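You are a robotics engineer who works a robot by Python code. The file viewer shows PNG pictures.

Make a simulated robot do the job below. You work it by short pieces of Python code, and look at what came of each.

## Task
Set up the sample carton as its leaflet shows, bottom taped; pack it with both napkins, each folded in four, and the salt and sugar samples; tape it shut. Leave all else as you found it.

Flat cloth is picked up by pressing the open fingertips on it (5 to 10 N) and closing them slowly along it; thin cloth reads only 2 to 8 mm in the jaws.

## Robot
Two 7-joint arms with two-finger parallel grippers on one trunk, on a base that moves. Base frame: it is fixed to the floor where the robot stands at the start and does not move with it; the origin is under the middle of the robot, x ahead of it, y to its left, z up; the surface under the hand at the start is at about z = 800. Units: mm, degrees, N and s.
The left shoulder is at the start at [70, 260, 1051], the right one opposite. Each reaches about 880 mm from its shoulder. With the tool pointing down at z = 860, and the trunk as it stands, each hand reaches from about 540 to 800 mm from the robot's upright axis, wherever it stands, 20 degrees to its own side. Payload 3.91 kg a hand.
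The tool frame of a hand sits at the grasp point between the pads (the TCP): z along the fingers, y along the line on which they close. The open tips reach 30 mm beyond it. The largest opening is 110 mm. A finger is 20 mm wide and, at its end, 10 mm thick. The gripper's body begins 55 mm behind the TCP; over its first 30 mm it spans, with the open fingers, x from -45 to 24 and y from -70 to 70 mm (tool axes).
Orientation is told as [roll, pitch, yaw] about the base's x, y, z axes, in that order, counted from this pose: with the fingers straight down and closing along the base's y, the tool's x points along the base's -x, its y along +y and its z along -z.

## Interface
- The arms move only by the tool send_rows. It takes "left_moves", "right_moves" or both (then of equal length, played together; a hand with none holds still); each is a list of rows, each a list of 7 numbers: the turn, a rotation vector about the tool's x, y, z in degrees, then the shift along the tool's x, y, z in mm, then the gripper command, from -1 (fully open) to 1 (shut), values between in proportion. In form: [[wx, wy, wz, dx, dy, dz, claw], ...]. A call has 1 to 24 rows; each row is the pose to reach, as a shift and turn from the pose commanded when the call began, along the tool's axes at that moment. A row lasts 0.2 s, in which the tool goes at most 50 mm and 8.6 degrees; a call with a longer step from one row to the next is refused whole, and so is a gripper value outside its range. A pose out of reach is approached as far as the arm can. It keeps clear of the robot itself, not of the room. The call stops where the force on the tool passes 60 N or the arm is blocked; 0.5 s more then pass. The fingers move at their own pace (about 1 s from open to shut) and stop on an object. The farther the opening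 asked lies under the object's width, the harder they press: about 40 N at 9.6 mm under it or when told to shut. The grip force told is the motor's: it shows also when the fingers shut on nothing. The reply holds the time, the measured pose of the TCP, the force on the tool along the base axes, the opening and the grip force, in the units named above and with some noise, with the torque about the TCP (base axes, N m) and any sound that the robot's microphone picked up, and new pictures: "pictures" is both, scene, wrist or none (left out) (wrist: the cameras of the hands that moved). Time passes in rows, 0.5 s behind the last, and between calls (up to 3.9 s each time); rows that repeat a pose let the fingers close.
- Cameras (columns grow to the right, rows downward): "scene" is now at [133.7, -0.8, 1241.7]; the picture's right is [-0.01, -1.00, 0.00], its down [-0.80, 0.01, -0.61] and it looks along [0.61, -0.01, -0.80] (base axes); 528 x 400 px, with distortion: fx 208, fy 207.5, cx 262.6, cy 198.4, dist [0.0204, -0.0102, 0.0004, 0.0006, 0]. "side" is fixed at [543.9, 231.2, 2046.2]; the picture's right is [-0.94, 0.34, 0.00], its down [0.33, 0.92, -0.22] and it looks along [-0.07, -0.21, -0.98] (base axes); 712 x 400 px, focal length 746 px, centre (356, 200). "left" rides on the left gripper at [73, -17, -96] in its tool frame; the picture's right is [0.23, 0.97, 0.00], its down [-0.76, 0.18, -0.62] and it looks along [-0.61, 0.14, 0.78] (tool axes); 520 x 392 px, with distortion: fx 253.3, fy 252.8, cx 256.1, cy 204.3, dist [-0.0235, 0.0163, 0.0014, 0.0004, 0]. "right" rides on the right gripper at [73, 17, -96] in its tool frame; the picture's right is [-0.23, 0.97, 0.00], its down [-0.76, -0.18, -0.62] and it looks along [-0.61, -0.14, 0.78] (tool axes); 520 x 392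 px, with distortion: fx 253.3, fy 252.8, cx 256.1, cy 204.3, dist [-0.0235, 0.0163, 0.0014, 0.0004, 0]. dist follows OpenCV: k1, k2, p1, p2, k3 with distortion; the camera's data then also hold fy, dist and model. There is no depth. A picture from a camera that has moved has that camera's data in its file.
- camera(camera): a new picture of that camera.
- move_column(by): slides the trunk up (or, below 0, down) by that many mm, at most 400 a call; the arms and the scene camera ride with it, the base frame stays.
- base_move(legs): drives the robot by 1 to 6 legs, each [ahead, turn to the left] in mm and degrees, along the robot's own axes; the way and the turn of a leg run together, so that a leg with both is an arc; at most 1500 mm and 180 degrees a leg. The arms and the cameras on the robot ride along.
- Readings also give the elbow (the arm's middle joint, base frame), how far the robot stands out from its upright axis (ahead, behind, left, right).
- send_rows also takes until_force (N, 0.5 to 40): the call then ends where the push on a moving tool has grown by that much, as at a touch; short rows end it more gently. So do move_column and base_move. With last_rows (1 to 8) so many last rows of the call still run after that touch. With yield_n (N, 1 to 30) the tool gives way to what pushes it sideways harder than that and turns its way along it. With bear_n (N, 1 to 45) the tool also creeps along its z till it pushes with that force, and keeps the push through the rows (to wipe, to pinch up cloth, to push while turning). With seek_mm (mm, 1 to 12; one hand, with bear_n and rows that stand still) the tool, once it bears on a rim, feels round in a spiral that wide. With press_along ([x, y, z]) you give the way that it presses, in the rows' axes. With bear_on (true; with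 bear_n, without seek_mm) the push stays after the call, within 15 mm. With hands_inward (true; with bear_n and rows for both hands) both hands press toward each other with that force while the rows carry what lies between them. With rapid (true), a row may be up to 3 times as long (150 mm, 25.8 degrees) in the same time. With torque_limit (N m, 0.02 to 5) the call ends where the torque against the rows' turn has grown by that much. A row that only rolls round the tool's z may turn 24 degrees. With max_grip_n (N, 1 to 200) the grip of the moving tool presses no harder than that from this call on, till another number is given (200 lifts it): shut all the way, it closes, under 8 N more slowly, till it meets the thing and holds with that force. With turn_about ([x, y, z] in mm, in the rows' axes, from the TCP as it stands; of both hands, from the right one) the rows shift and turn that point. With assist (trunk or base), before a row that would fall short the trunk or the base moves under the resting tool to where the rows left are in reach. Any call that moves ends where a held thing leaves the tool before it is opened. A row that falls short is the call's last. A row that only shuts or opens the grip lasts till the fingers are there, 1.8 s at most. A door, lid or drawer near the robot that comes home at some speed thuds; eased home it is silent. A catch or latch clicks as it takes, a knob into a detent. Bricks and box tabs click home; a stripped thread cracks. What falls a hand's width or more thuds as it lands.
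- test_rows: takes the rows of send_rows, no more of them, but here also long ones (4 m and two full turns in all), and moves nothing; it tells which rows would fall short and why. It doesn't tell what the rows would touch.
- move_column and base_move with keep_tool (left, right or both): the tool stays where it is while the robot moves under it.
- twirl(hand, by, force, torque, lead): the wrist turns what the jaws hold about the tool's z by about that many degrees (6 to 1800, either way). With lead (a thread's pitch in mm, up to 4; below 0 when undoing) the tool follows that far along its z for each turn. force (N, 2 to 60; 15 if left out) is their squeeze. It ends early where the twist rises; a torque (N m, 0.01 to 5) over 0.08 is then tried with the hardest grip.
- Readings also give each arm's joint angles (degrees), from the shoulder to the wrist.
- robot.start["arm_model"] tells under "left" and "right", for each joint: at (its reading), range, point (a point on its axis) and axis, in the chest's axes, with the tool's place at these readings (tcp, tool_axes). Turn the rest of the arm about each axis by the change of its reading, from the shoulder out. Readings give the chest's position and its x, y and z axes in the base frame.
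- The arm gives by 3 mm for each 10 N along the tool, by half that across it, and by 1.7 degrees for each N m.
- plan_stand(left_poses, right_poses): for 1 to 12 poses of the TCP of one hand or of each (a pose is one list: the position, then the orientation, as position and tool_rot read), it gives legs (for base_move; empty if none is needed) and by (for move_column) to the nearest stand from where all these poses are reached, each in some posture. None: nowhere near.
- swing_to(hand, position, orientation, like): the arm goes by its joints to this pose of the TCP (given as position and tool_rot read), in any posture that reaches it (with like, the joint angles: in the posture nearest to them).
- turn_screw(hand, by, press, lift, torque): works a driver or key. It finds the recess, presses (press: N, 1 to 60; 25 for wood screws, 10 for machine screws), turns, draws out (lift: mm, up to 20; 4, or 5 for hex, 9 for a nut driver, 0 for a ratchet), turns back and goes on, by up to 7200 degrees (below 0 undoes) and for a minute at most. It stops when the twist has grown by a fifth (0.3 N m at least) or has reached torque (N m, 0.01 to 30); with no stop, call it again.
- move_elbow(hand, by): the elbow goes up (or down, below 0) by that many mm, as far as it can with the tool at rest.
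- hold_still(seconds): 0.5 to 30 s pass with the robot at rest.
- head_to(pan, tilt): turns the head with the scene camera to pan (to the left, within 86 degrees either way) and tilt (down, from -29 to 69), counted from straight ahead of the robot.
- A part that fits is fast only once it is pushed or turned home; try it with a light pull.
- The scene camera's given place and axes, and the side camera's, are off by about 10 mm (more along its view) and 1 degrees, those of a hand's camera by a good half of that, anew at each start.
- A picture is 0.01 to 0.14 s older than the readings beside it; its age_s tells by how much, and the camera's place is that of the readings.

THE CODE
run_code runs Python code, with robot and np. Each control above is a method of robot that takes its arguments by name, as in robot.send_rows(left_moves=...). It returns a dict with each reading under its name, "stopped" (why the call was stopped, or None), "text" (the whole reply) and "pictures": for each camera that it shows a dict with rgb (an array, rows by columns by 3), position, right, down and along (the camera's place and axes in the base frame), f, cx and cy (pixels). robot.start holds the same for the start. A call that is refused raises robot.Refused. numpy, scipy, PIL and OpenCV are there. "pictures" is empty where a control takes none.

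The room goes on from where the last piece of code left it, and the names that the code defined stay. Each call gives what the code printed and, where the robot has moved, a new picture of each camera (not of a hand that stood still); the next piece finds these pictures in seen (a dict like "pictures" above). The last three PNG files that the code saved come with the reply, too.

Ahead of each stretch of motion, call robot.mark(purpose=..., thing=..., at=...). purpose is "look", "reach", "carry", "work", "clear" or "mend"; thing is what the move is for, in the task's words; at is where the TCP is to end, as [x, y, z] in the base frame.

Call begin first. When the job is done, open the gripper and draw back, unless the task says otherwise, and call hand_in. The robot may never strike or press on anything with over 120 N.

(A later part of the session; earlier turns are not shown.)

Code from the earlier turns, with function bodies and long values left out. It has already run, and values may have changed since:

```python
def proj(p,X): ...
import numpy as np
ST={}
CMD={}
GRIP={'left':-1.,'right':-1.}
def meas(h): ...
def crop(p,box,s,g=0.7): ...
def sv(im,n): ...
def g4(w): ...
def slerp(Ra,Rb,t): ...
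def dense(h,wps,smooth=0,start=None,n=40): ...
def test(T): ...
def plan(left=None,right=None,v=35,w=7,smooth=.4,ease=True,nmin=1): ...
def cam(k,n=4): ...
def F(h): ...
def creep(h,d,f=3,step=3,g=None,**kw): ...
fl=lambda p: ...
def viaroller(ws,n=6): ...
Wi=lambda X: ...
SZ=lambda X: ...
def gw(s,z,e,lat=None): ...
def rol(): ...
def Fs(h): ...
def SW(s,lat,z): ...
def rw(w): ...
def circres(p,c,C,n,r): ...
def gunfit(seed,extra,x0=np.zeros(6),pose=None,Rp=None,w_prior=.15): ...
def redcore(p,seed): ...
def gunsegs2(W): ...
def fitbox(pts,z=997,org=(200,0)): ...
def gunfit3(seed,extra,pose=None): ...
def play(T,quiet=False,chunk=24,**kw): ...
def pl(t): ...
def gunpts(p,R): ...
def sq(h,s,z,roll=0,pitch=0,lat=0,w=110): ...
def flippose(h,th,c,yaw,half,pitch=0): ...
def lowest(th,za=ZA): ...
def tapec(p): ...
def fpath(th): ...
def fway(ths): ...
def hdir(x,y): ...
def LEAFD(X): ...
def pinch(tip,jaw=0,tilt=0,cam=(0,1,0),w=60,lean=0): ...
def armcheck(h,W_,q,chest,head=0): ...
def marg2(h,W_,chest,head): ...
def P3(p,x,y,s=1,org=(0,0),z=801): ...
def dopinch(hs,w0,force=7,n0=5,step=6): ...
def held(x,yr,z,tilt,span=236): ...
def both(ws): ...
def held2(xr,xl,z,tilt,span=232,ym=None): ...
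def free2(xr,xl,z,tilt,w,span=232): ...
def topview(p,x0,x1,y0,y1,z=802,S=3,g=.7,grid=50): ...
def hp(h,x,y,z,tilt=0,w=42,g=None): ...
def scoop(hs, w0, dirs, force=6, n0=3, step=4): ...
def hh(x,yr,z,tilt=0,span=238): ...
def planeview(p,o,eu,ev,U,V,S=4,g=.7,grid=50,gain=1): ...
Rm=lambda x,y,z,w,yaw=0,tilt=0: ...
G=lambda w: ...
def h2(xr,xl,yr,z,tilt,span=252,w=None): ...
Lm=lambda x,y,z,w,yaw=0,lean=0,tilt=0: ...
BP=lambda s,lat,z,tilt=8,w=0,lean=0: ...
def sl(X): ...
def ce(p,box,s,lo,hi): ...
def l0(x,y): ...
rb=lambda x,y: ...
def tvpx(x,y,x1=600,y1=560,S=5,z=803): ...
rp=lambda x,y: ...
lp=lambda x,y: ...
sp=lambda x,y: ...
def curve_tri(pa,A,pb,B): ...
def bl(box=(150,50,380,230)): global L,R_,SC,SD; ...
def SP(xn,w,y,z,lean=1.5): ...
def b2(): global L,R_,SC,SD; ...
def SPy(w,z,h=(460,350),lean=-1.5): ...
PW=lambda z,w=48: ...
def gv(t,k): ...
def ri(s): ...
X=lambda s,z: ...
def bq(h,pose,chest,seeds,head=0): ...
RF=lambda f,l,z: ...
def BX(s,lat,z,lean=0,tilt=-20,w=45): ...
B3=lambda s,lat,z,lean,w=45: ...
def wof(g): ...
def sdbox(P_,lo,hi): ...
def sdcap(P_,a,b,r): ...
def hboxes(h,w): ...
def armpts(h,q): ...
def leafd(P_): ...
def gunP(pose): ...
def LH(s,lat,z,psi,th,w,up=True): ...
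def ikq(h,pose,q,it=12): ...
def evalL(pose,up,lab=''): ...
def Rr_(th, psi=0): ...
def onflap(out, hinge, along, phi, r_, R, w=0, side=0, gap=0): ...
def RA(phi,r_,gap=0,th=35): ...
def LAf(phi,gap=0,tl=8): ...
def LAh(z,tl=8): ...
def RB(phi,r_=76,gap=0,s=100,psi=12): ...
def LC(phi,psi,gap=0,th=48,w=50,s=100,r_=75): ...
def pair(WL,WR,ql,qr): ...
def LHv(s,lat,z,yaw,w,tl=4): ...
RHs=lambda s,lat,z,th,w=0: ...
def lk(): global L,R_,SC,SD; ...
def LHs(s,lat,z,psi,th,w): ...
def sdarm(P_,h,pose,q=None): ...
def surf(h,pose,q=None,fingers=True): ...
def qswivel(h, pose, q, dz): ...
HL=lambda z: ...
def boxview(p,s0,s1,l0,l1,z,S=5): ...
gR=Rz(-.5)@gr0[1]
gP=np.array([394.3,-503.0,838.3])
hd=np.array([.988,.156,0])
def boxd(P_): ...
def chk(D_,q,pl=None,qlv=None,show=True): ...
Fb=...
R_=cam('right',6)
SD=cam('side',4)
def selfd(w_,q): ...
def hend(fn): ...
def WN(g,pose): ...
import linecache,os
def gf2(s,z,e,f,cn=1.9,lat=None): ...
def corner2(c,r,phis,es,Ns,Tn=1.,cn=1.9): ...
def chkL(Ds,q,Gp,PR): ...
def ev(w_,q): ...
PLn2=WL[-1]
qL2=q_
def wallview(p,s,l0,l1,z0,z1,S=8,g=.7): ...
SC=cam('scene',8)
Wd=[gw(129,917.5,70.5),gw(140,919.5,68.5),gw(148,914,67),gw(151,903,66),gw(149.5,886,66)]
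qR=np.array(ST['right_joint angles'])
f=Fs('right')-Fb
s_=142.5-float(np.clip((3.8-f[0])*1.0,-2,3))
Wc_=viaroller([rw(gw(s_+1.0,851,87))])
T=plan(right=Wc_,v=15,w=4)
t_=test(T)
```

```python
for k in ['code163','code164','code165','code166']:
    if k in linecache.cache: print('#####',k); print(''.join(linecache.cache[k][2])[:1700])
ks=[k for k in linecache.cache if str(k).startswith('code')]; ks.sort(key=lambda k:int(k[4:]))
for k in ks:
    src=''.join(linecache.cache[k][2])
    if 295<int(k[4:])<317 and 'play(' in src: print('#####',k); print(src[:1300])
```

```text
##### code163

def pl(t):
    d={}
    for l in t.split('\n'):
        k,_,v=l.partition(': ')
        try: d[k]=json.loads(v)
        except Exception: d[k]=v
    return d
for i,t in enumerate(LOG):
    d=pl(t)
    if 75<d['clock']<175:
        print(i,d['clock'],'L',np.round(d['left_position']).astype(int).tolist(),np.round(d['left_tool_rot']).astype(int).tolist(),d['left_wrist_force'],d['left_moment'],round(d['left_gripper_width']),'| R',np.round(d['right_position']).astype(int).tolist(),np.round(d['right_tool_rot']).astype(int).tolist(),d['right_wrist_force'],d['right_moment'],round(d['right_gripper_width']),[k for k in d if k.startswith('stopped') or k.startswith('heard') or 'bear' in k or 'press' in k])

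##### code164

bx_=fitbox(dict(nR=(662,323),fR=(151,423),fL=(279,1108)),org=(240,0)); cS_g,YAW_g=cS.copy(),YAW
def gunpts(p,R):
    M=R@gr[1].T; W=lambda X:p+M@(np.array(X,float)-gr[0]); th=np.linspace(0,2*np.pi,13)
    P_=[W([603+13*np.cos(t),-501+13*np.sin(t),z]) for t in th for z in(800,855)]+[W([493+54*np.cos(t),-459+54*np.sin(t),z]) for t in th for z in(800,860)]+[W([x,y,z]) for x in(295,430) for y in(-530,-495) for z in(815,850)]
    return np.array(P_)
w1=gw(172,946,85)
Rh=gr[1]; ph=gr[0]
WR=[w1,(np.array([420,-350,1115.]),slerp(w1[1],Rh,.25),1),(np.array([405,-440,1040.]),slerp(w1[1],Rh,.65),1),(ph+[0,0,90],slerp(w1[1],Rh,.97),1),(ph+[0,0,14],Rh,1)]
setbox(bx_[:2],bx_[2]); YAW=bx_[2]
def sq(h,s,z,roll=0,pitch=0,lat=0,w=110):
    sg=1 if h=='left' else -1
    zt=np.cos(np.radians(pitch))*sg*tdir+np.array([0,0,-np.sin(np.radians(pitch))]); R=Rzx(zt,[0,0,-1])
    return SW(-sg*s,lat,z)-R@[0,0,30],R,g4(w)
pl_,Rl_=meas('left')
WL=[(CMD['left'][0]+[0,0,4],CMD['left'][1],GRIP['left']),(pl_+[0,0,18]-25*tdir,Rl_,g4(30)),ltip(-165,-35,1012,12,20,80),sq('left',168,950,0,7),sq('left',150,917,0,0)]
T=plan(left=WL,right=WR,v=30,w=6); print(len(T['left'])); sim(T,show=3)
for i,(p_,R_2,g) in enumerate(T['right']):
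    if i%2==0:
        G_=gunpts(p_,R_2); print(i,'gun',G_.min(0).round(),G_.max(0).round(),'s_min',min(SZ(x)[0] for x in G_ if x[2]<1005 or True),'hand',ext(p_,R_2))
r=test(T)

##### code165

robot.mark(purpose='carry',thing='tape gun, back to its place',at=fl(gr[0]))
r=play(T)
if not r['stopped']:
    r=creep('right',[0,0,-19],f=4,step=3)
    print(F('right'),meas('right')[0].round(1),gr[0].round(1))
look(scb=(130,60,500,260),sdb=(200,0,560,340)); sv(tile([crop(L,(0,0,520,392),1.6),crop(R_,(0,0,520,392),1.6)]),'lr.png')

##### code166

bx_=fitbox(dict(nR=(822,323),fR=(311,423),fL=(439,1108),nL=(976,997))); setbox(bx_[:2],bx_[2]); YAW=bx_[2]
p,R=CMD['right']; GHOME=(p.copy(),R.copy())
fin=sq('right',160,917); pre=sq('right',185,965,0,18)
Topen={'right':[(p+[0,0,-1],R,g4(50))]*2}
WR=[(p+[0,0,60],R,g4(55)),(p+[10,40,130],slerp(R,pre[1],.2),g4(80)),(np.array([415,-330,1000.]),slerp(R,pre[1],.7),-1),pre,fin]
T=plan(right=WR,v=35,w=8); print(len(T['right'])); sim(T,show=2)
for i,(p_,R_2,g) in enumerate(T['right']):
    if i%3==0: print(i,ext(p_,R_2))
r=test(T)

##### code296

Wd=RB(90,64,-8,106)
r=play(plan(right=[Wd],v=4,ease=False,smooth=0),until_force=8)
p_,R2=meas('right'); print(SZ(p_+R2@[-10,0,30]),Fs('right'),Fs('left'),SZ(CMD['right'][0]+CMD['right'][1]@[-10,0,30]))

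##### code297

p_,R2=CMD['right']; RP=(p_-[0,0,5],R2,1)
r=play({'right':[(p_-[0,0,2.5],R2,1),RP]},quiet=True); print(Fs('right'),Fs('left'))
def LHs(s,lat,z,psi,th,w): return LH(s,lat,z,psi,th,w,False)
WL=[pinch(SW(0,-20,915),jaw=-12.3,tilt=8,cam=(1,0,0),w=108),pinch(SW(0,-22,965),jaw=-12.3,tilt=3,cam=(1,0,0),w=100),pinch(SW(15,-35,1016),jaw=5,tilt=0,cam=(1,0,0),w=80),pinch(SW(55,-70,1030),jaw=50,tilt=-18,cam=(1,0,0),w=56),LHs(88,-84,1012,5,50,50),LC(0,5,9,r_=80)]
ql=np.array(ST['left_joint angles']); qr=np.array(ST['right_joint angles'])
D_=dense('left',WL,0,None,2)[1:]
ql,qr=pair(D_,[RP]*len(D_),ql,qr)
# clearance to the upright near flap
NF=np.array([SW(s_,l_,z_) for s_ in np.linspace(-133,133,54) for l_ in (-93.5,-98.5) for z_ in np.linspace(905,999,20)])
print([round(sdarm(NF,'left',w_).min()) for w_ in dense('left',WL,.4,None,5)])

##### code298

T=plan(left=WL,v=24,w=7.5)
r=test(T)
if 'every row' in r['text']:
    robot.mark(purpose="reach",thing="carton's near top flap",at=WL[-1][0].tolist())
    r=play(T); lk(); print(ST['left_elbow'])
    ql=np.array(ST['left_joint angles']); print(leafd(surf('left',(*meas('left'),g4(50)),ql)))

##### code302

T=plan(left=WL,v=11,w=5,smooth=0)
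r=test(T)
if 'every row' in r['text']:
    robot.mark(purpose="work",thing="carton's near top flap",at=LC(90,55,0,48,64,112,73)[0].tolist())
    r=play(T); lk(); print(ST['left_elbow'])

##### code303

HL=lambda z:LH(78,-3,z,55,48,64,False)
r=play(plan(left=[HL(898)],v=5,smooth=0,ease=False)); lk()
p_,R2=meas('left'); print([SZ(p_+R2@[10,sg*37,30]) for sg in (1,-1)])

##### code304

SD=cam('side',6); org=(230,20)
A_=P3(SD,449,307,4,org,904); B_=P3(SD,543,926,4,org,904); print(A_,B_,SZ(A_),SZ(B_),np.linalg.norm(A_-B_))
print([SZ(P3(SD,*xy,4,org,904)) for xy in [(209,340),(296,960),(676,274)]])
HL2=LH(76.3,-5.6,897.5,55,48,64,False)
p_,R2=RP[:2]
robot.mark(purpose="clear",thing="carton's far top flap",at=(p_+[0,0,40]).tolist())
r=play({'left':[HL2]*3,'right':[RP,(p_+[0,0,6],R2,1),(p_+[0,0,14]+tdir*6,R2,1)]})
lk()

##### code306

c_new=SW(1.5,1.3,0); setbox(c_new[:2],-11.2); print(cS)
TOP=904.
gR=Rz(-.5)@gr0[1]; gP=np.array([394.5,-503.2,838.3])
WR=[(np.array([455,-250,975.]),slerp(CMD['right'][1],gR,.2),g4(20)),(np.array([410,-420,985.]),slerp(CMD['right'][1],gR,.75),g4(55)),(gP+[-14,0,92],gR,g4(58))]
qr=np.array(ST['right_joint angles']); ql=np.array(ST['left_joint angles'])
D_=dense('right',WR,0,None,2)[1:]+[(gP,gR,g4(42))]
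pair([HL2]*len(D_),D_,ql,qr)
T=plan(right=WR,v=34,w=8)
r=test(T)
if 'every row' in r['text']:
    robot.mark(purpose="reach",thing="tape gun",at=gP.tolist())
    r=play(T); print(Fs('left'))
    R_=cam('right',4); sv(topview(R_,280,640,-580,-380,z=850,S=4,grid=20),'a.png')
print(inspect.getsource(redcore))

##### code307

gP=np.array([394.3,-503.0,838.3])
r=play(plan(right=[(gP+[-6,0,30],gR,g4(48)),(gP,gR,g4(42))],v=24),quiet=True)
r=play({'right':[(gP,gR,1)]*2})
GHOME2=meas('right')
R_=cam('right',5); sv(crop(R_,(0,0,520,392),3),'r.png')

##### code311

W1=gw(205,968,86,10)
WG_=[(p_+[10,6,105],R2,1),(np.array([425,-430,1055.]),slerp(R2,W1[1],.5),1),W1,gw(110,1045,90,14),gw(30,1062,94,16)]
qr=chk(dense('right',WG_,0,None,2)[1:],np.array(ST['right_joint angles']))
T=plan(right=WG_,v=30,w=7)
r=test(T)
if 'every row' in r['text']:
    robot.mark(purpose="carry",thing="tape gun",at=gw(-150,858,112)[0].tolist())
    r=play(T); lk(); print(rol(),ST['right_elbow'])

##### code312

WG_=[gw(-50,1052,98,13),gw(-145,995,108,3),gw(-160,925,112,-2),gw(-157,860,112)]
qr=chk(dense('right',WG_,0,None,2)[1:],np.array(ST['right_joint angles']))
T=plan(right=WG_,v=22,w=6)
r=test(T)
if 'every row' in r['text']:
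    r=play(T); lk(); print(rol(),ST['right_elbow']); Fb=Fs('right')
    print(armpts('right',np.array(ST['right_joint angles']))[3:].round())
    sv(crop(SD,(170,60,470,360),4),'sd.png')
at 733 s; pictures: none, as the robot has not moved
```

```python
gH=gP-6.7*hd/np.linalg.norm(hd)
w1=gw(172,856,85)
Wv=(np.array([402,-415,985.]),slerp(w1[1],gR,.93),1)
WR=[gw(160,852,86),(w1[0]+[0,-6,6],w1[1],1),(np.array([412,-375,1040.]),slerp(w1[1],gR,.4),1),Wv]
qR=np.array(ST['right_joint angles']); D_=dense('right',WR,.4,None,3)[1:]; qq=chk(D_,qR,PLn2,qL2)
def camat(pose,ref=None):
    ref=ref or R_; p0,R0=meas('right'); M=pose[1]@R0.T; c=dict(ref)
    c['position']=pose[0]+M@(np.array(ref['position'])-p0)
    for k in('right','down','along'): c[k]=M@np.array(ref[k])
    return c
c=camat(Wv); print(proj(c,np.array([SW(131.5,l,z) for l in(-24,24) for z in(904,850,800)])).round())
T=plan(right=WR,v=26,w=6.5); t_=test(T)
```

```text
[149.  -3. 851.] m 19 [103, 45, -123, 96, -65, 59, -42] gun-L 178 R-L 299 box 5 low 838 xmax 589 leaf 123
[154.  -3. 852.] m 18 [103, 46, -124, 96, -66, 60, -43] gun-L 183 R-L 305 box 11 low 838 xmax 588 leaf 122
[160.  -3. 853.] m 18 [104, 46, -125, 96, -66, 60, -45] gun-L 190 R-L 311 box 17 low 839 xmax 586 leaf 121
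[166.  -3. 855.] m 17 [104, 47, -126, 96, -67, 61, -46] gun-L 196 R-L 318 box 22 low 842 xmax 585 leaf 120
[172.  -2. 859.] m 16 [105, 47, -127, 95, -68, 61, -48] gun-L 203 R-L 326 box 28 low 845 xmax 584 leaf 119
[181.  -1. 860.] m 16 [107, 47, -130, 95, -68, 63, -50] gun-L 213 R-L 335 box 37 low 847 xmax 583 leaf 120
[201.  44. 858.] m 16 [108, 55, -123, 102, -68, 49, -47] gun-L 233 R-L 348 box 43 low 839 xmax 557 leaf 130
[224.  88. 863.] m 16 [109, 62, -119, 110, -68, 36, -45] gun-L 259 R-L 365 box 56 low 839 xmax 539 leaf 145
[248. 129. 873.] m 16 [107, 70, -113, 117, -68, 23, -45] gun-L 284 R-L 380 box 69 low 845 xmax 564 leaf 160
[272. 172. 893.] m 17 [98, 78, -103, 127, -66, 4, -46] gun-L 309 R-L 392 box 84 low 862 xmax 599 leaf 149
[294. 203. 920.] m 9 [73, 85, -83, 135, -57, -16, -53] gun-L 332 R-L 400 box 100 low 888 xmax 620 leaf 140
[316. 220. 954.] m 6 [37, 91, -66, 138, -26, -35, -75] gun-L 354 R-L 397 box 117 low 924 xmax 626 leaf 134
[[ 43. 199.]
 [ 91. 199.]
 [121. 199.]
 [ 49. 150.]
 [ 96. 158.]
 [126. 164.]]
TEST 17 rows: every row is in reach
at 733 s; pictures: scene, side
```

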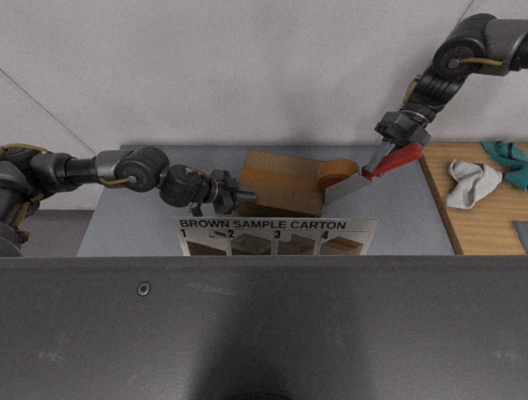

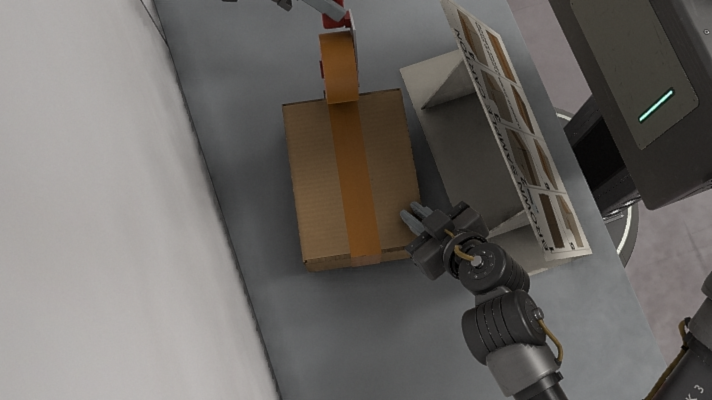

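```python
robot.mark(purpose='carry',thing='tape gun, back to its place',at=fl(gH))
Wv=(np.array([412,-420,985.]),slerp(w1[1],gR,.93),1)
T=plan(right=[gw(160,852,86),gw(176,858,85)],v=10,w=4,ease=False)
r=play(T); print(rol(),Fs('right')-Fb,Fs('left'))
if 'heard' not in r['text'] and np.linalg.norm(Fs('right')-Fb)<2:
    T=plan(right=[(np.array([416,-378,1042.]),slerp(w1[1],gR,.4),1),Wv],v=26,w=6.5); t_=test(T)
    if 'every row' in t_['text']:
        r=play(T); print(Fs('right')-Fb,Fs('left'))
lk(); R_=cam('right',8); sv(wallview(R_,131.5,-110,110,790,925,6),'a.png'); sv(crop(R_,(0,60,220,280),5),'r.png')
```

```text
stopped: None | clock 734.3
R [410.7, -318.2, 1047.8] [-42.8, -36.0, -162.8] F [0.5, 0.1, -3.5] M [-0.34, 0.04, 0.03] w 21.8 40.0 q [103, 48, -122, 94, -73, 60, -51]
[176.6  -1.8 857. ] [ 0.3  0.1 -0.5] [-0.6  1.5 21.2]
TEST 15 rows: every row is in reach
stopped: None | clock 737.9
R [412.2, -420.8, 984.3] [-3.7, 39.1, -172.9] F [0.4, 0.0, -3.5] M [-0.17, 0.45, 0.0] w 21.8 40.0 q [96, 90, -124, 136, -29, -34, -74]
[ 0.4  0.  -0.5] [-0.8  1.5 21.1]
F L [-0.8  1.5 21.1] R [-0.1  0.4 -3.5]
at 738 s; pictures: scene, right, side, sc.png, a.png, r.png
```

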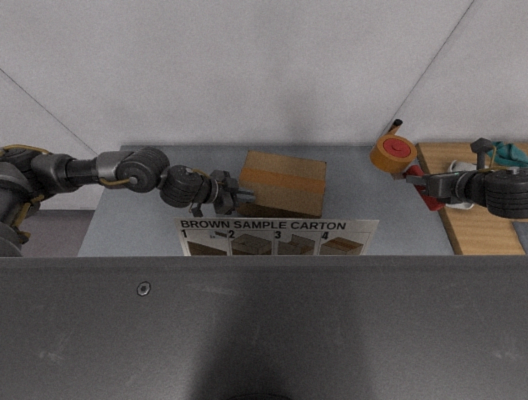

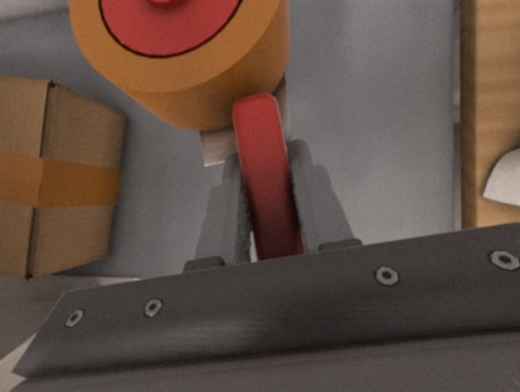

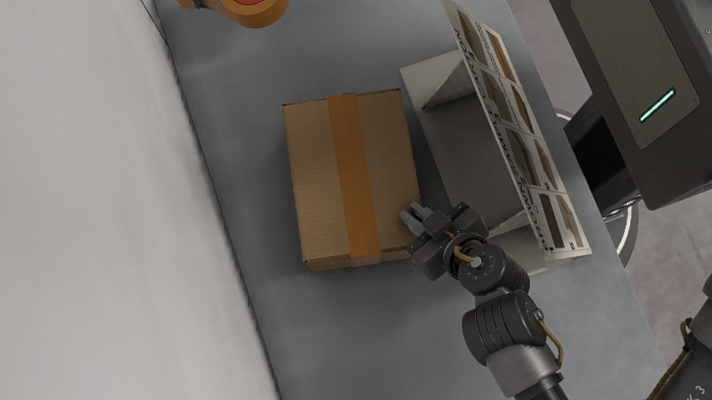

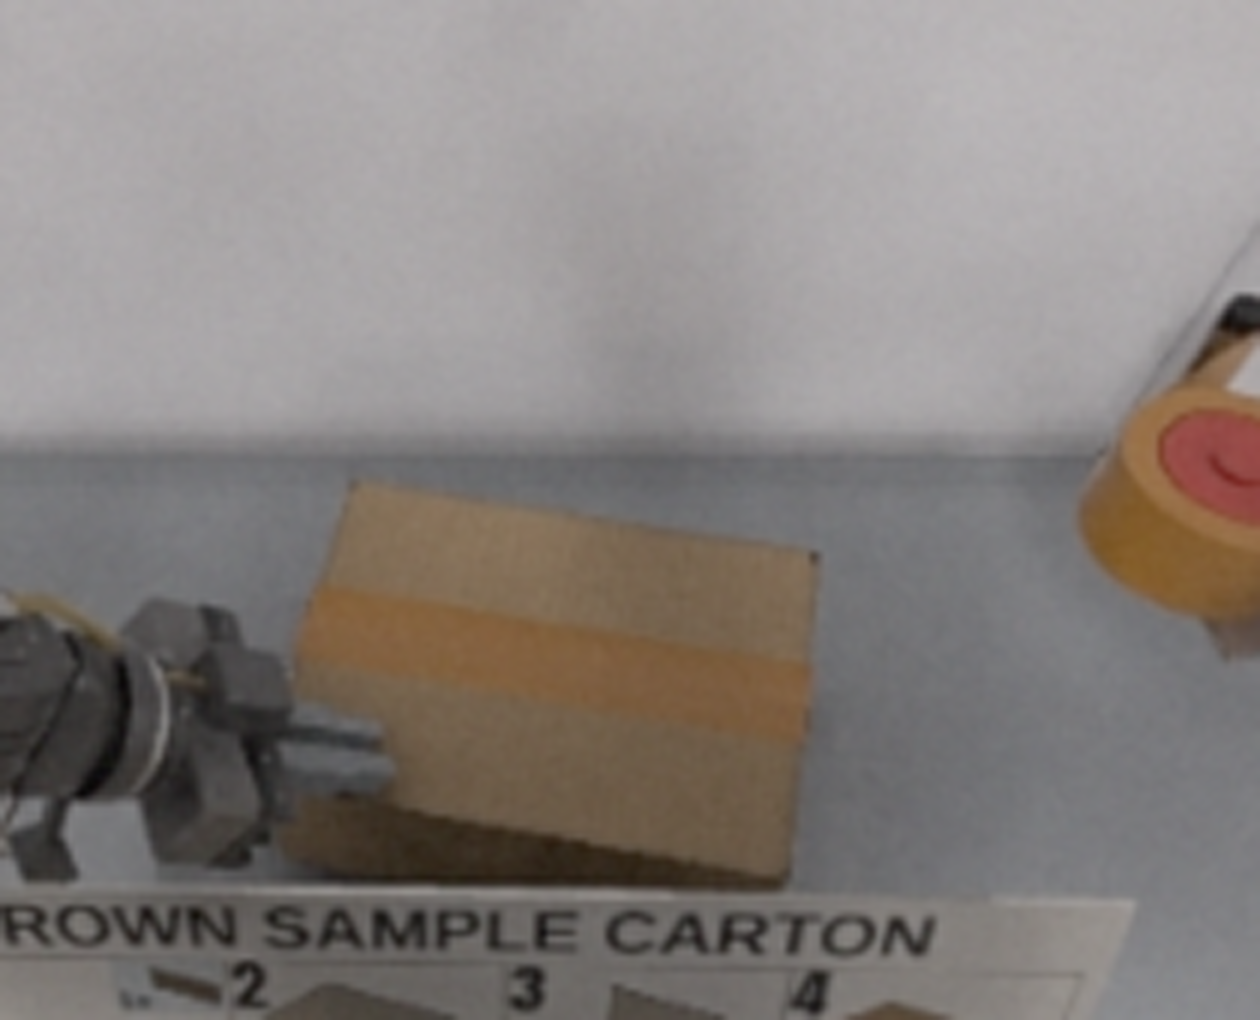

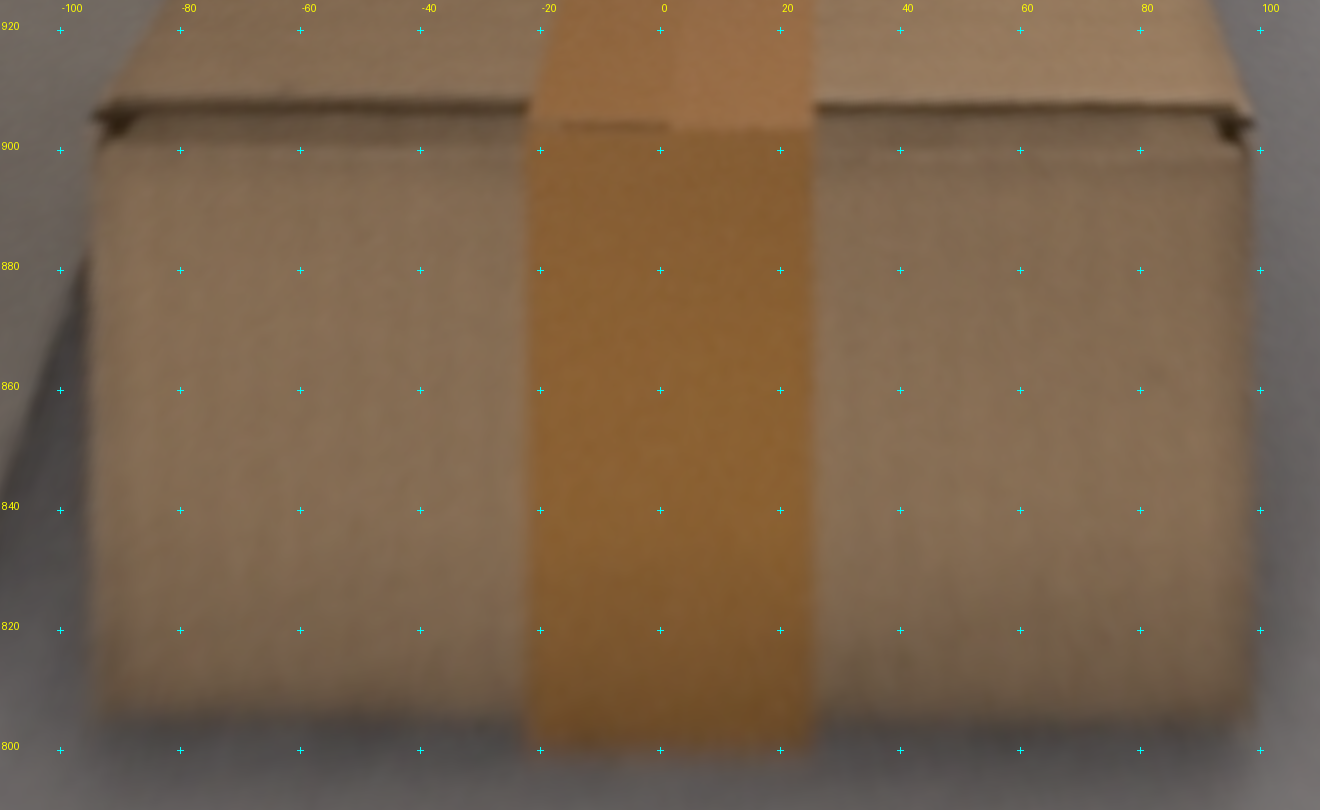

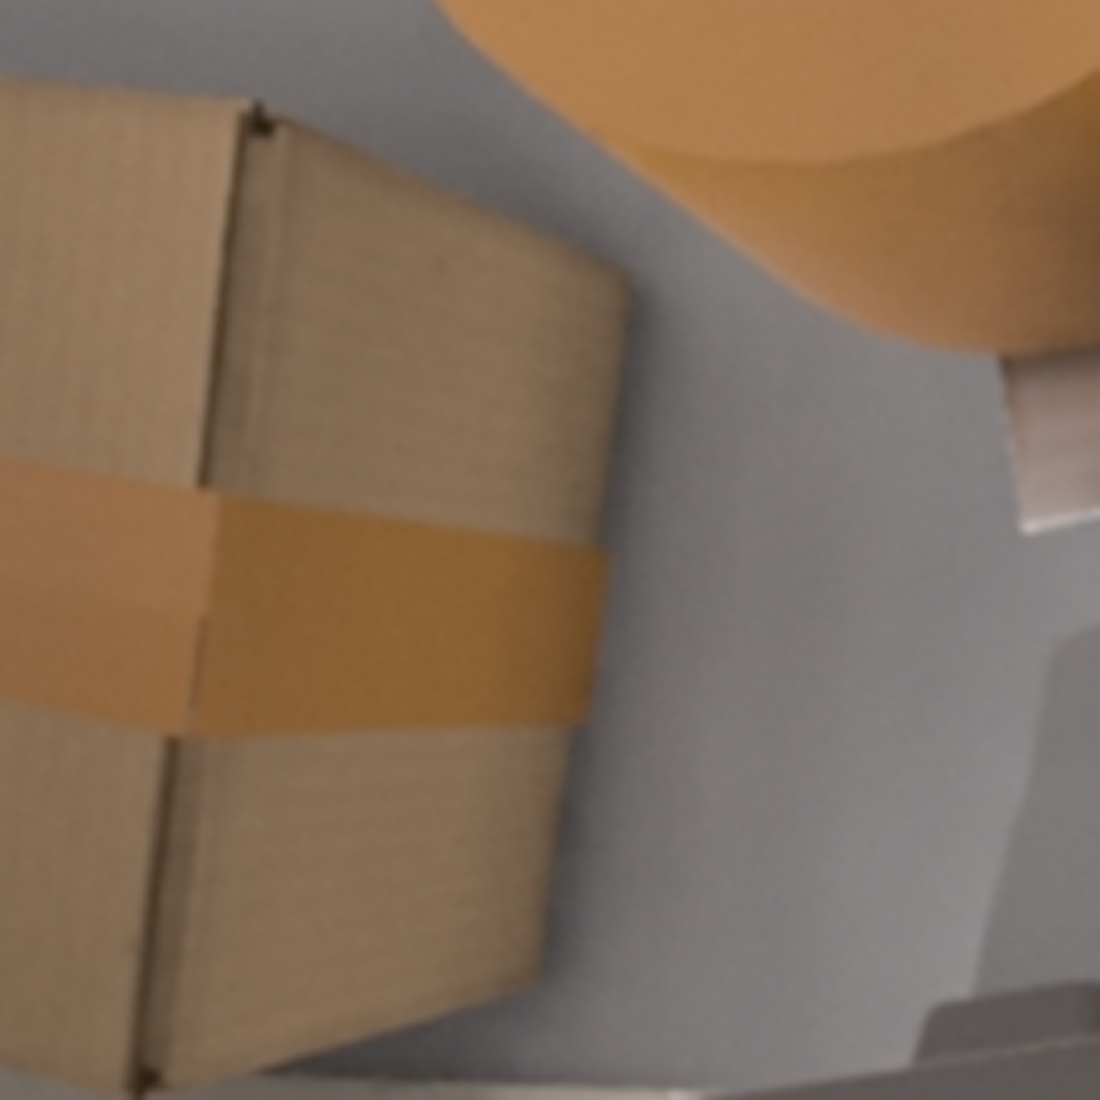

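```python
WL=[LH(-84,-82,915,31,45,12,False),LH(-125,-76,950,27,45,45,False),LH(-180,-62,975,22,45,80,False),LH(-215,-50,985,18,45,100,False)]
WR=[(np.array([403,-468,960.]),slerp(Wv[1],gR,.6),1),(gH+[2,6,90],gR,1),(gH+[0,0,45],gR,1),(gH+[0,0,12],gR,1)]
ql=np.array(ST['left_joint angles']); qr=np.array(ST['right_joint angles'])
DL=dense('left',WL,.4,None,3); DR=dense('right',WR,.4,None,3); pair(DL,DR,ql,qr)
print([round(boxd(surf('left',w_)).min()) for w_ in DL]); print([gunP(w_).min(0).round().tolist() for w_ in DR[-4:]])
T=plan(left=WL,right=WR,v=22,w=6); t_=test(T); print(gH)
```

```text
L [-76. -78. 905.] 16 [50, 39, -78, 128, -44, -35, 76] leaf 22 | R [357.  45. 962.] 8 [45, 91, -73, 136, -28, -34, -75] leaf 142 | gap 400
L [-77. -78. 910.] 15 [51, 39, -79, 129, -44, -34, 77] leaf 24 | R [374.  46. 954.] 10 [13, 94, -48, 134, -17, -32, -81] leaf 156 | gap 412
L [-77. -78. 916.] 14 [53, 39, -80, 130, -44, -34, 79] leaf 27 | R [390.  46. 946.] 12 [12, 95, -53, 132, -8, -30, -87] leaf 170 | gap 423
L [-81. -78. 924.] 13 [55, 40, -81, 131, -44, -34, 81] leaf 32 | R [405.  46. 938.] 14 [10, 96, -57, 130, -1, -28, -91] leaf 184 | gap 422
L [-92. -76. 934.] 13 [57, 41, -81, 131, -45, -30, 81] leaf 40 | R [417.  45. 928.] 16 [8, 97, -58, 128, 5, -26, -95] leaf 194 | gap 427
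L [-105.  -75.  945.] 12 [60, 44, -82, 132, -45, -26, 81] leaf 42 | R [428.  43. 917.] 18 [5, 96, -60, 126, 10, -25, -97] leaf 203 | gap 434
L [-120.  -72.  956.] 12 [62, 46, -81, 132, -46, -22, 80] leaf 46 | R [437.  41. 906.] 20 [3, 96, -61, 124, 14, -23, -100] leaf 211 | gap 443
L [-137.  -68.  965.] 13 [64, 49, -81, 131, -46, -17, 79] leaf 54 | R [441.  40. 892.] 22 [3, 94, -62, 122, 15, -22, -101] leaf 217 | gap 455
L [-155.  -64.  974.] 15 [66, 51, -80, 129, -46, -11, 76] leaf 68 | R [443.  40. 877.] 24 [2, 92, -62, 120, 16, -22, -102] leaf 221 | gap 470
L [-172.  -60.  981.] 17 [67, 53, -79, 127, -47, -6, 74] leaf 81 | R [445.  40. 863.] 26 [3, 90, -64, 118, 17, -21, -104] leaf 224 | gap 485
L [-185.  -56.  985.] 18 [69, 55, -80, 126, -47, -2, 72] leaf 92 | R [445.  40. 851.] 28 [2, 88, -64, 116, 17, -20, -104] leaf 227 | gap 497
L [-197.  -52.  989.] 20 [69, 56, -80, 124, -48, 1, 69] leaf 101 | R [445.  40. 840.] 29 [3, 87, -65, 115, 18, -20, -105] leaf 229 | gap 509
L [-208.  -48.  992.] 22 [71, 57, -81, 122, -48, 5, 67] leaf 109 | R [445.  40. 829.] 31 [3, 85, -66, 113, 18, -20, -106] leaf 232 | gap 520
[-6, -1, 5, 12, 23, 34, 45, 54, 65, 76, 86, 95, 104]
[[290.0, -529.0, 846.0], [290.0, -530.0, 834.0], [290.0, -530.0, 823.0], [290.0, -530.0, 812.0]]
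TEST 12 rows: every row is in reach
[ 387.7 -504.   838.3]
at 738 s; pictures: scene, side
```

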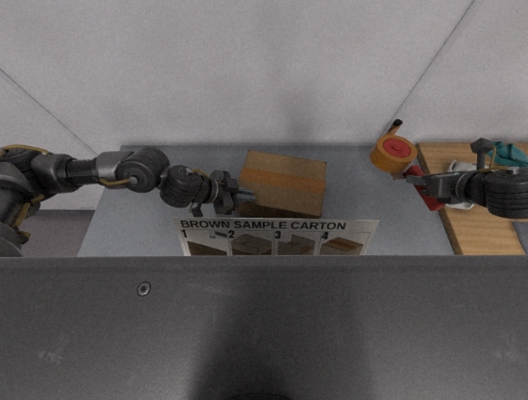

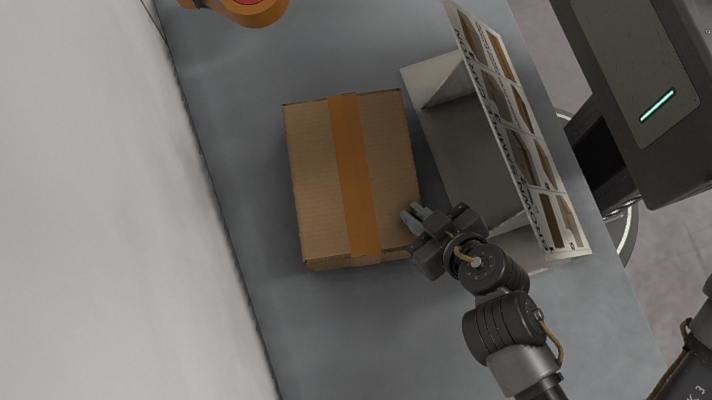

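```python
robot.mark(purpose='carry',thing='tape gun, back to its place',at=fl(gH))
r=play(T)
print(F('right'),F('left'))
if not r['stopped']:
    r=creep('right',[0,0,-18],f=4,step=3)
    print(F('right'),meas('right')[0].round(1),gH.round(1))
lk(); sv(crop(SC,(150,110,500,260),4),'sc.png'); sv(crop(R_,(0,0,520,392),2),'r.png')
```

```text
stopped: None | clock 741.5
L [447.7, 178.4, 1010.9] [0.2, -45.1, -83.4] F [1.7, 0.4, 1.0] M [0.06, 0.18, -0.14] w 100.3 0.1 q [75, 57, -87, 122, -44, 5, 67]
R [388.1, -505.8, 850.3] [0.3, 45.0, -170.9] F [0.2, -0.2, -3.4] M [-0.14, 0.46, 0.01] w 21.8 40.0 q [56, 85, -123, 113, 24, -21, -104]
[ 0.2 -0.2 -3.4] [1.7 0.4 1. ]
stopped: stopped in row 6 (right hand): the force on the tool changed by as much as was asked; the commanded pose now lies on the row's line, as far along as the tool got | clock 743.3
R [388.0, -506.2, 837.9] [0.1, 45.1, -171.0] F [-0.7, -0.3, -0.8] M [-0.03, 0.41, 0.05] w 21.8 39.6 q [54, 83, -123, 111, 26, -20, -104]
[-0.7 -0.3 -0.8] [ 388.  -506.2  837.9] [ 387.7 -504.   838.3]
F L [-0.6  1.3  0.8] R [ 0.4 -0.6 -0.8]
at 743 s; pictures: scene, right, left, side, sd.png, sc.png, r.png
```

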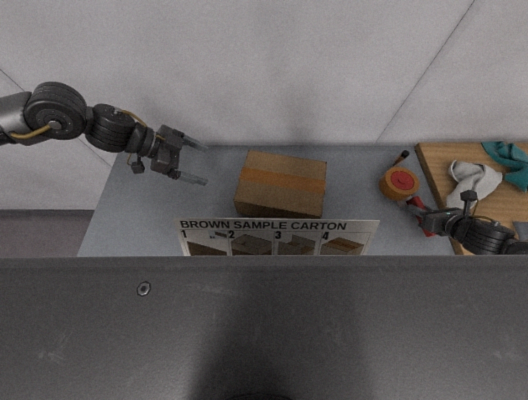

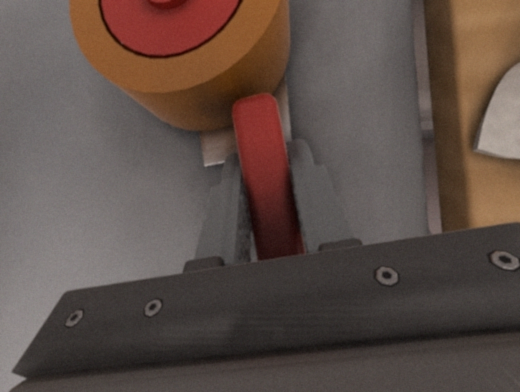

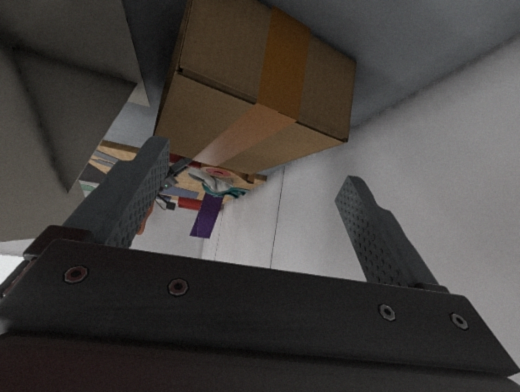

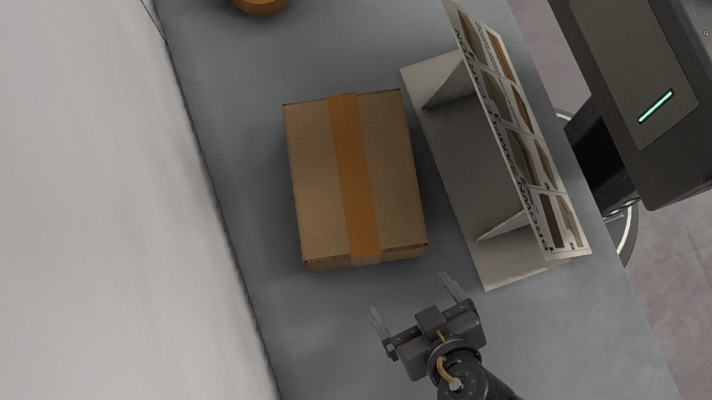

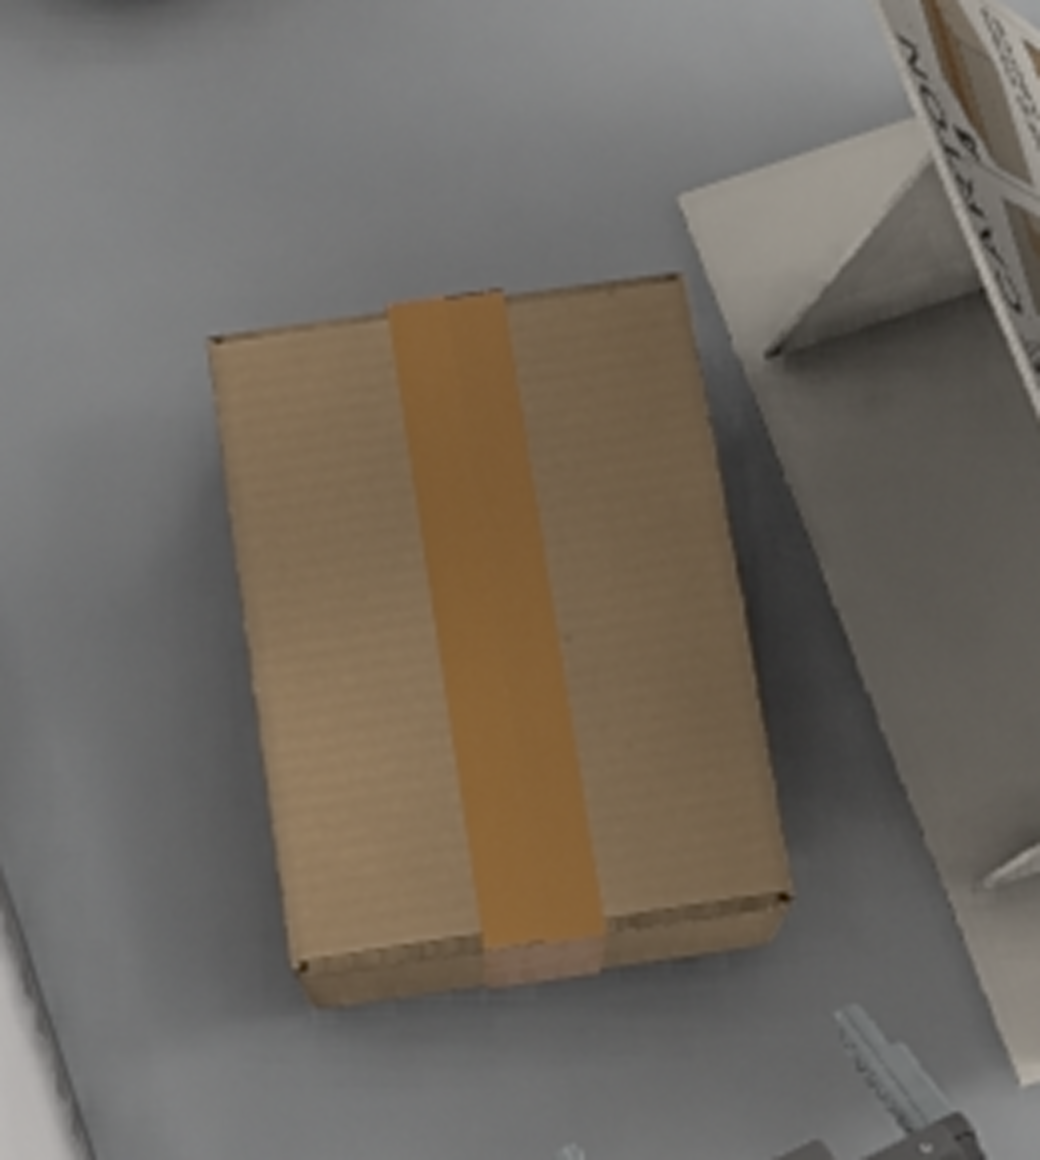

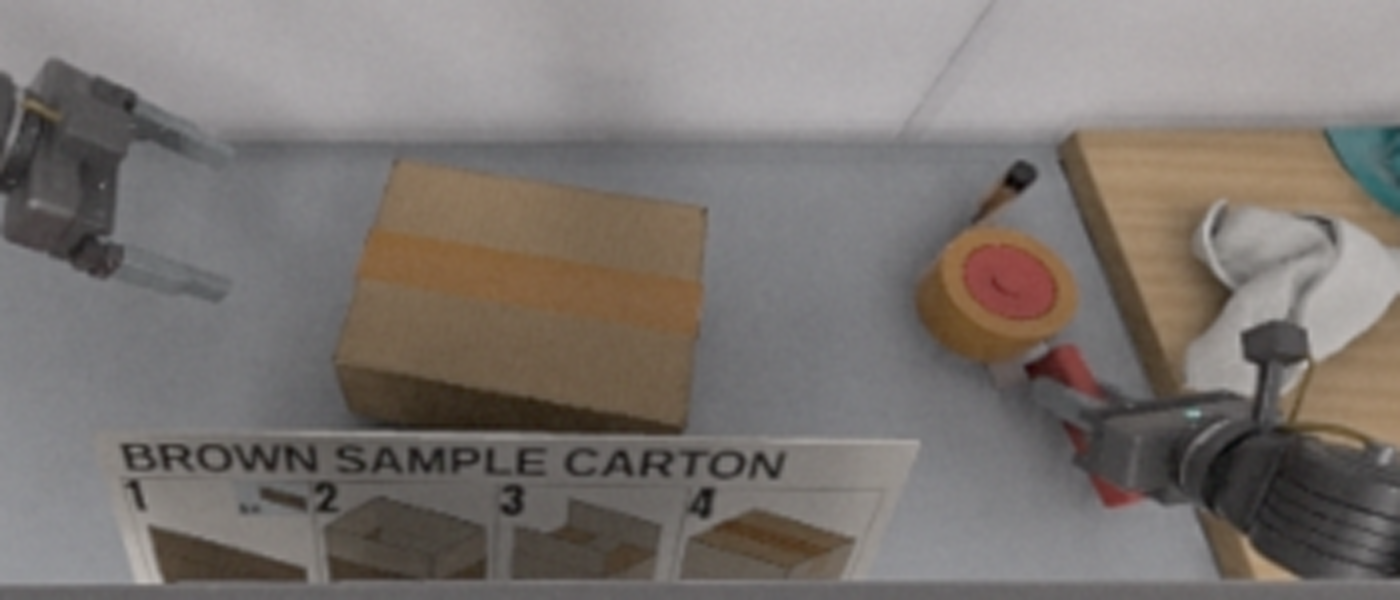

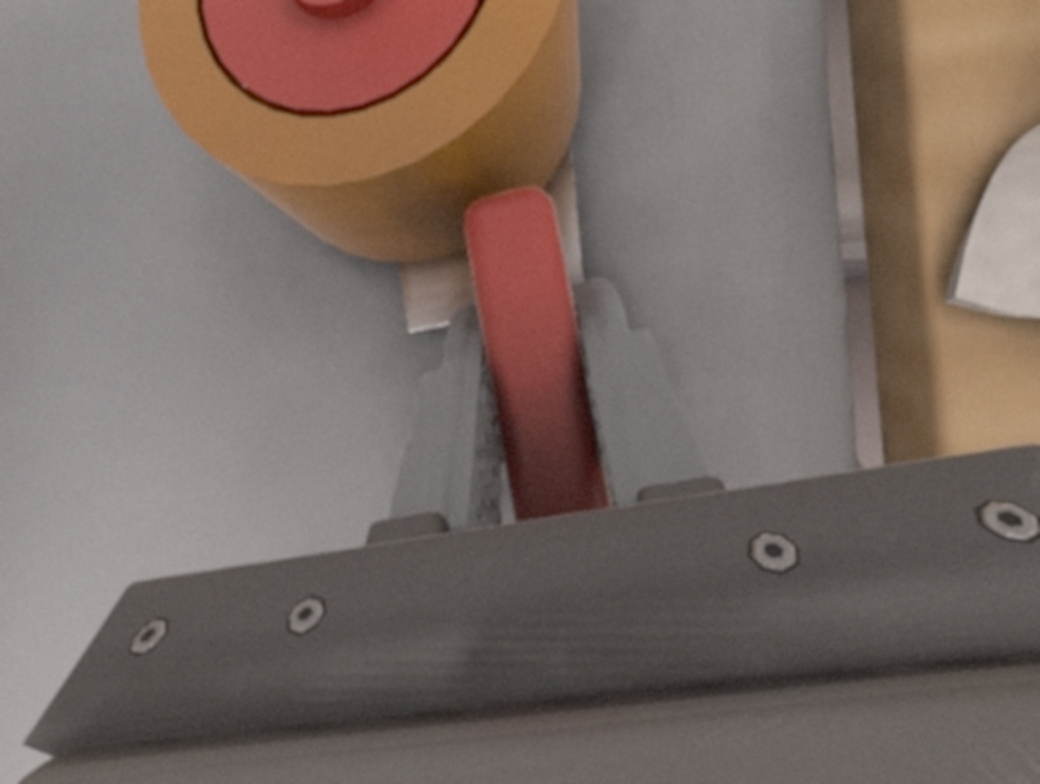

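```python
p,R=CMD['right']
WR=[(p+[-4,0,55],R,g4(58)),(p+[-8,25,150],R,g4(100))]
robot.mark(purpose='clear',thing='tape gun',at=fl(WR[-1][0]))
To={'right':[(p+[0,0,-1],R,g4(50))]*2}
sv_=CMD['right']; g_=GRIP['right']; CMD['right']=To['right'][-1][:2]; GRIP['right']=g4(50)
Tu=plan(right=WR,v=28,w=6); CMD['right']=sv_; GRIP['right']=g_
T={'right':To['right']+Tu['right']}; t_=test(T)
if 'every row' in t_['text']:
    r=play(To,quiet=True); print(ST['right_gripper_width'],F('right'))
    if ST['right_gripper_width']>35: r=play(Tu)
lk(); sv(crop(SC,(150,110,500,260),4),'sc.png'); sv(topview(R_,280,640,-580,-380,z=850,S=3,grid=20),'a.png')
```

```text
TEST 10 rows: every row is in reach
49.8 [ 0.  -0.1  0.6]
stopped: None | clock 746.9
R [380.6, -480.6, 987.3] [0.5, 45.0, -170.6] F [0.2, -0.2, 0.7] M [-0.02, 0.09, 0.0] w 100.0 0.2 q [65, 102, -103, 134, -9, -27, -94]
F L [-0.4  1.6  0.4] R [0.2 0.2 0.7]
at 747 s; pictures: scene, right, side, sd.png, sc.png, a.png
```

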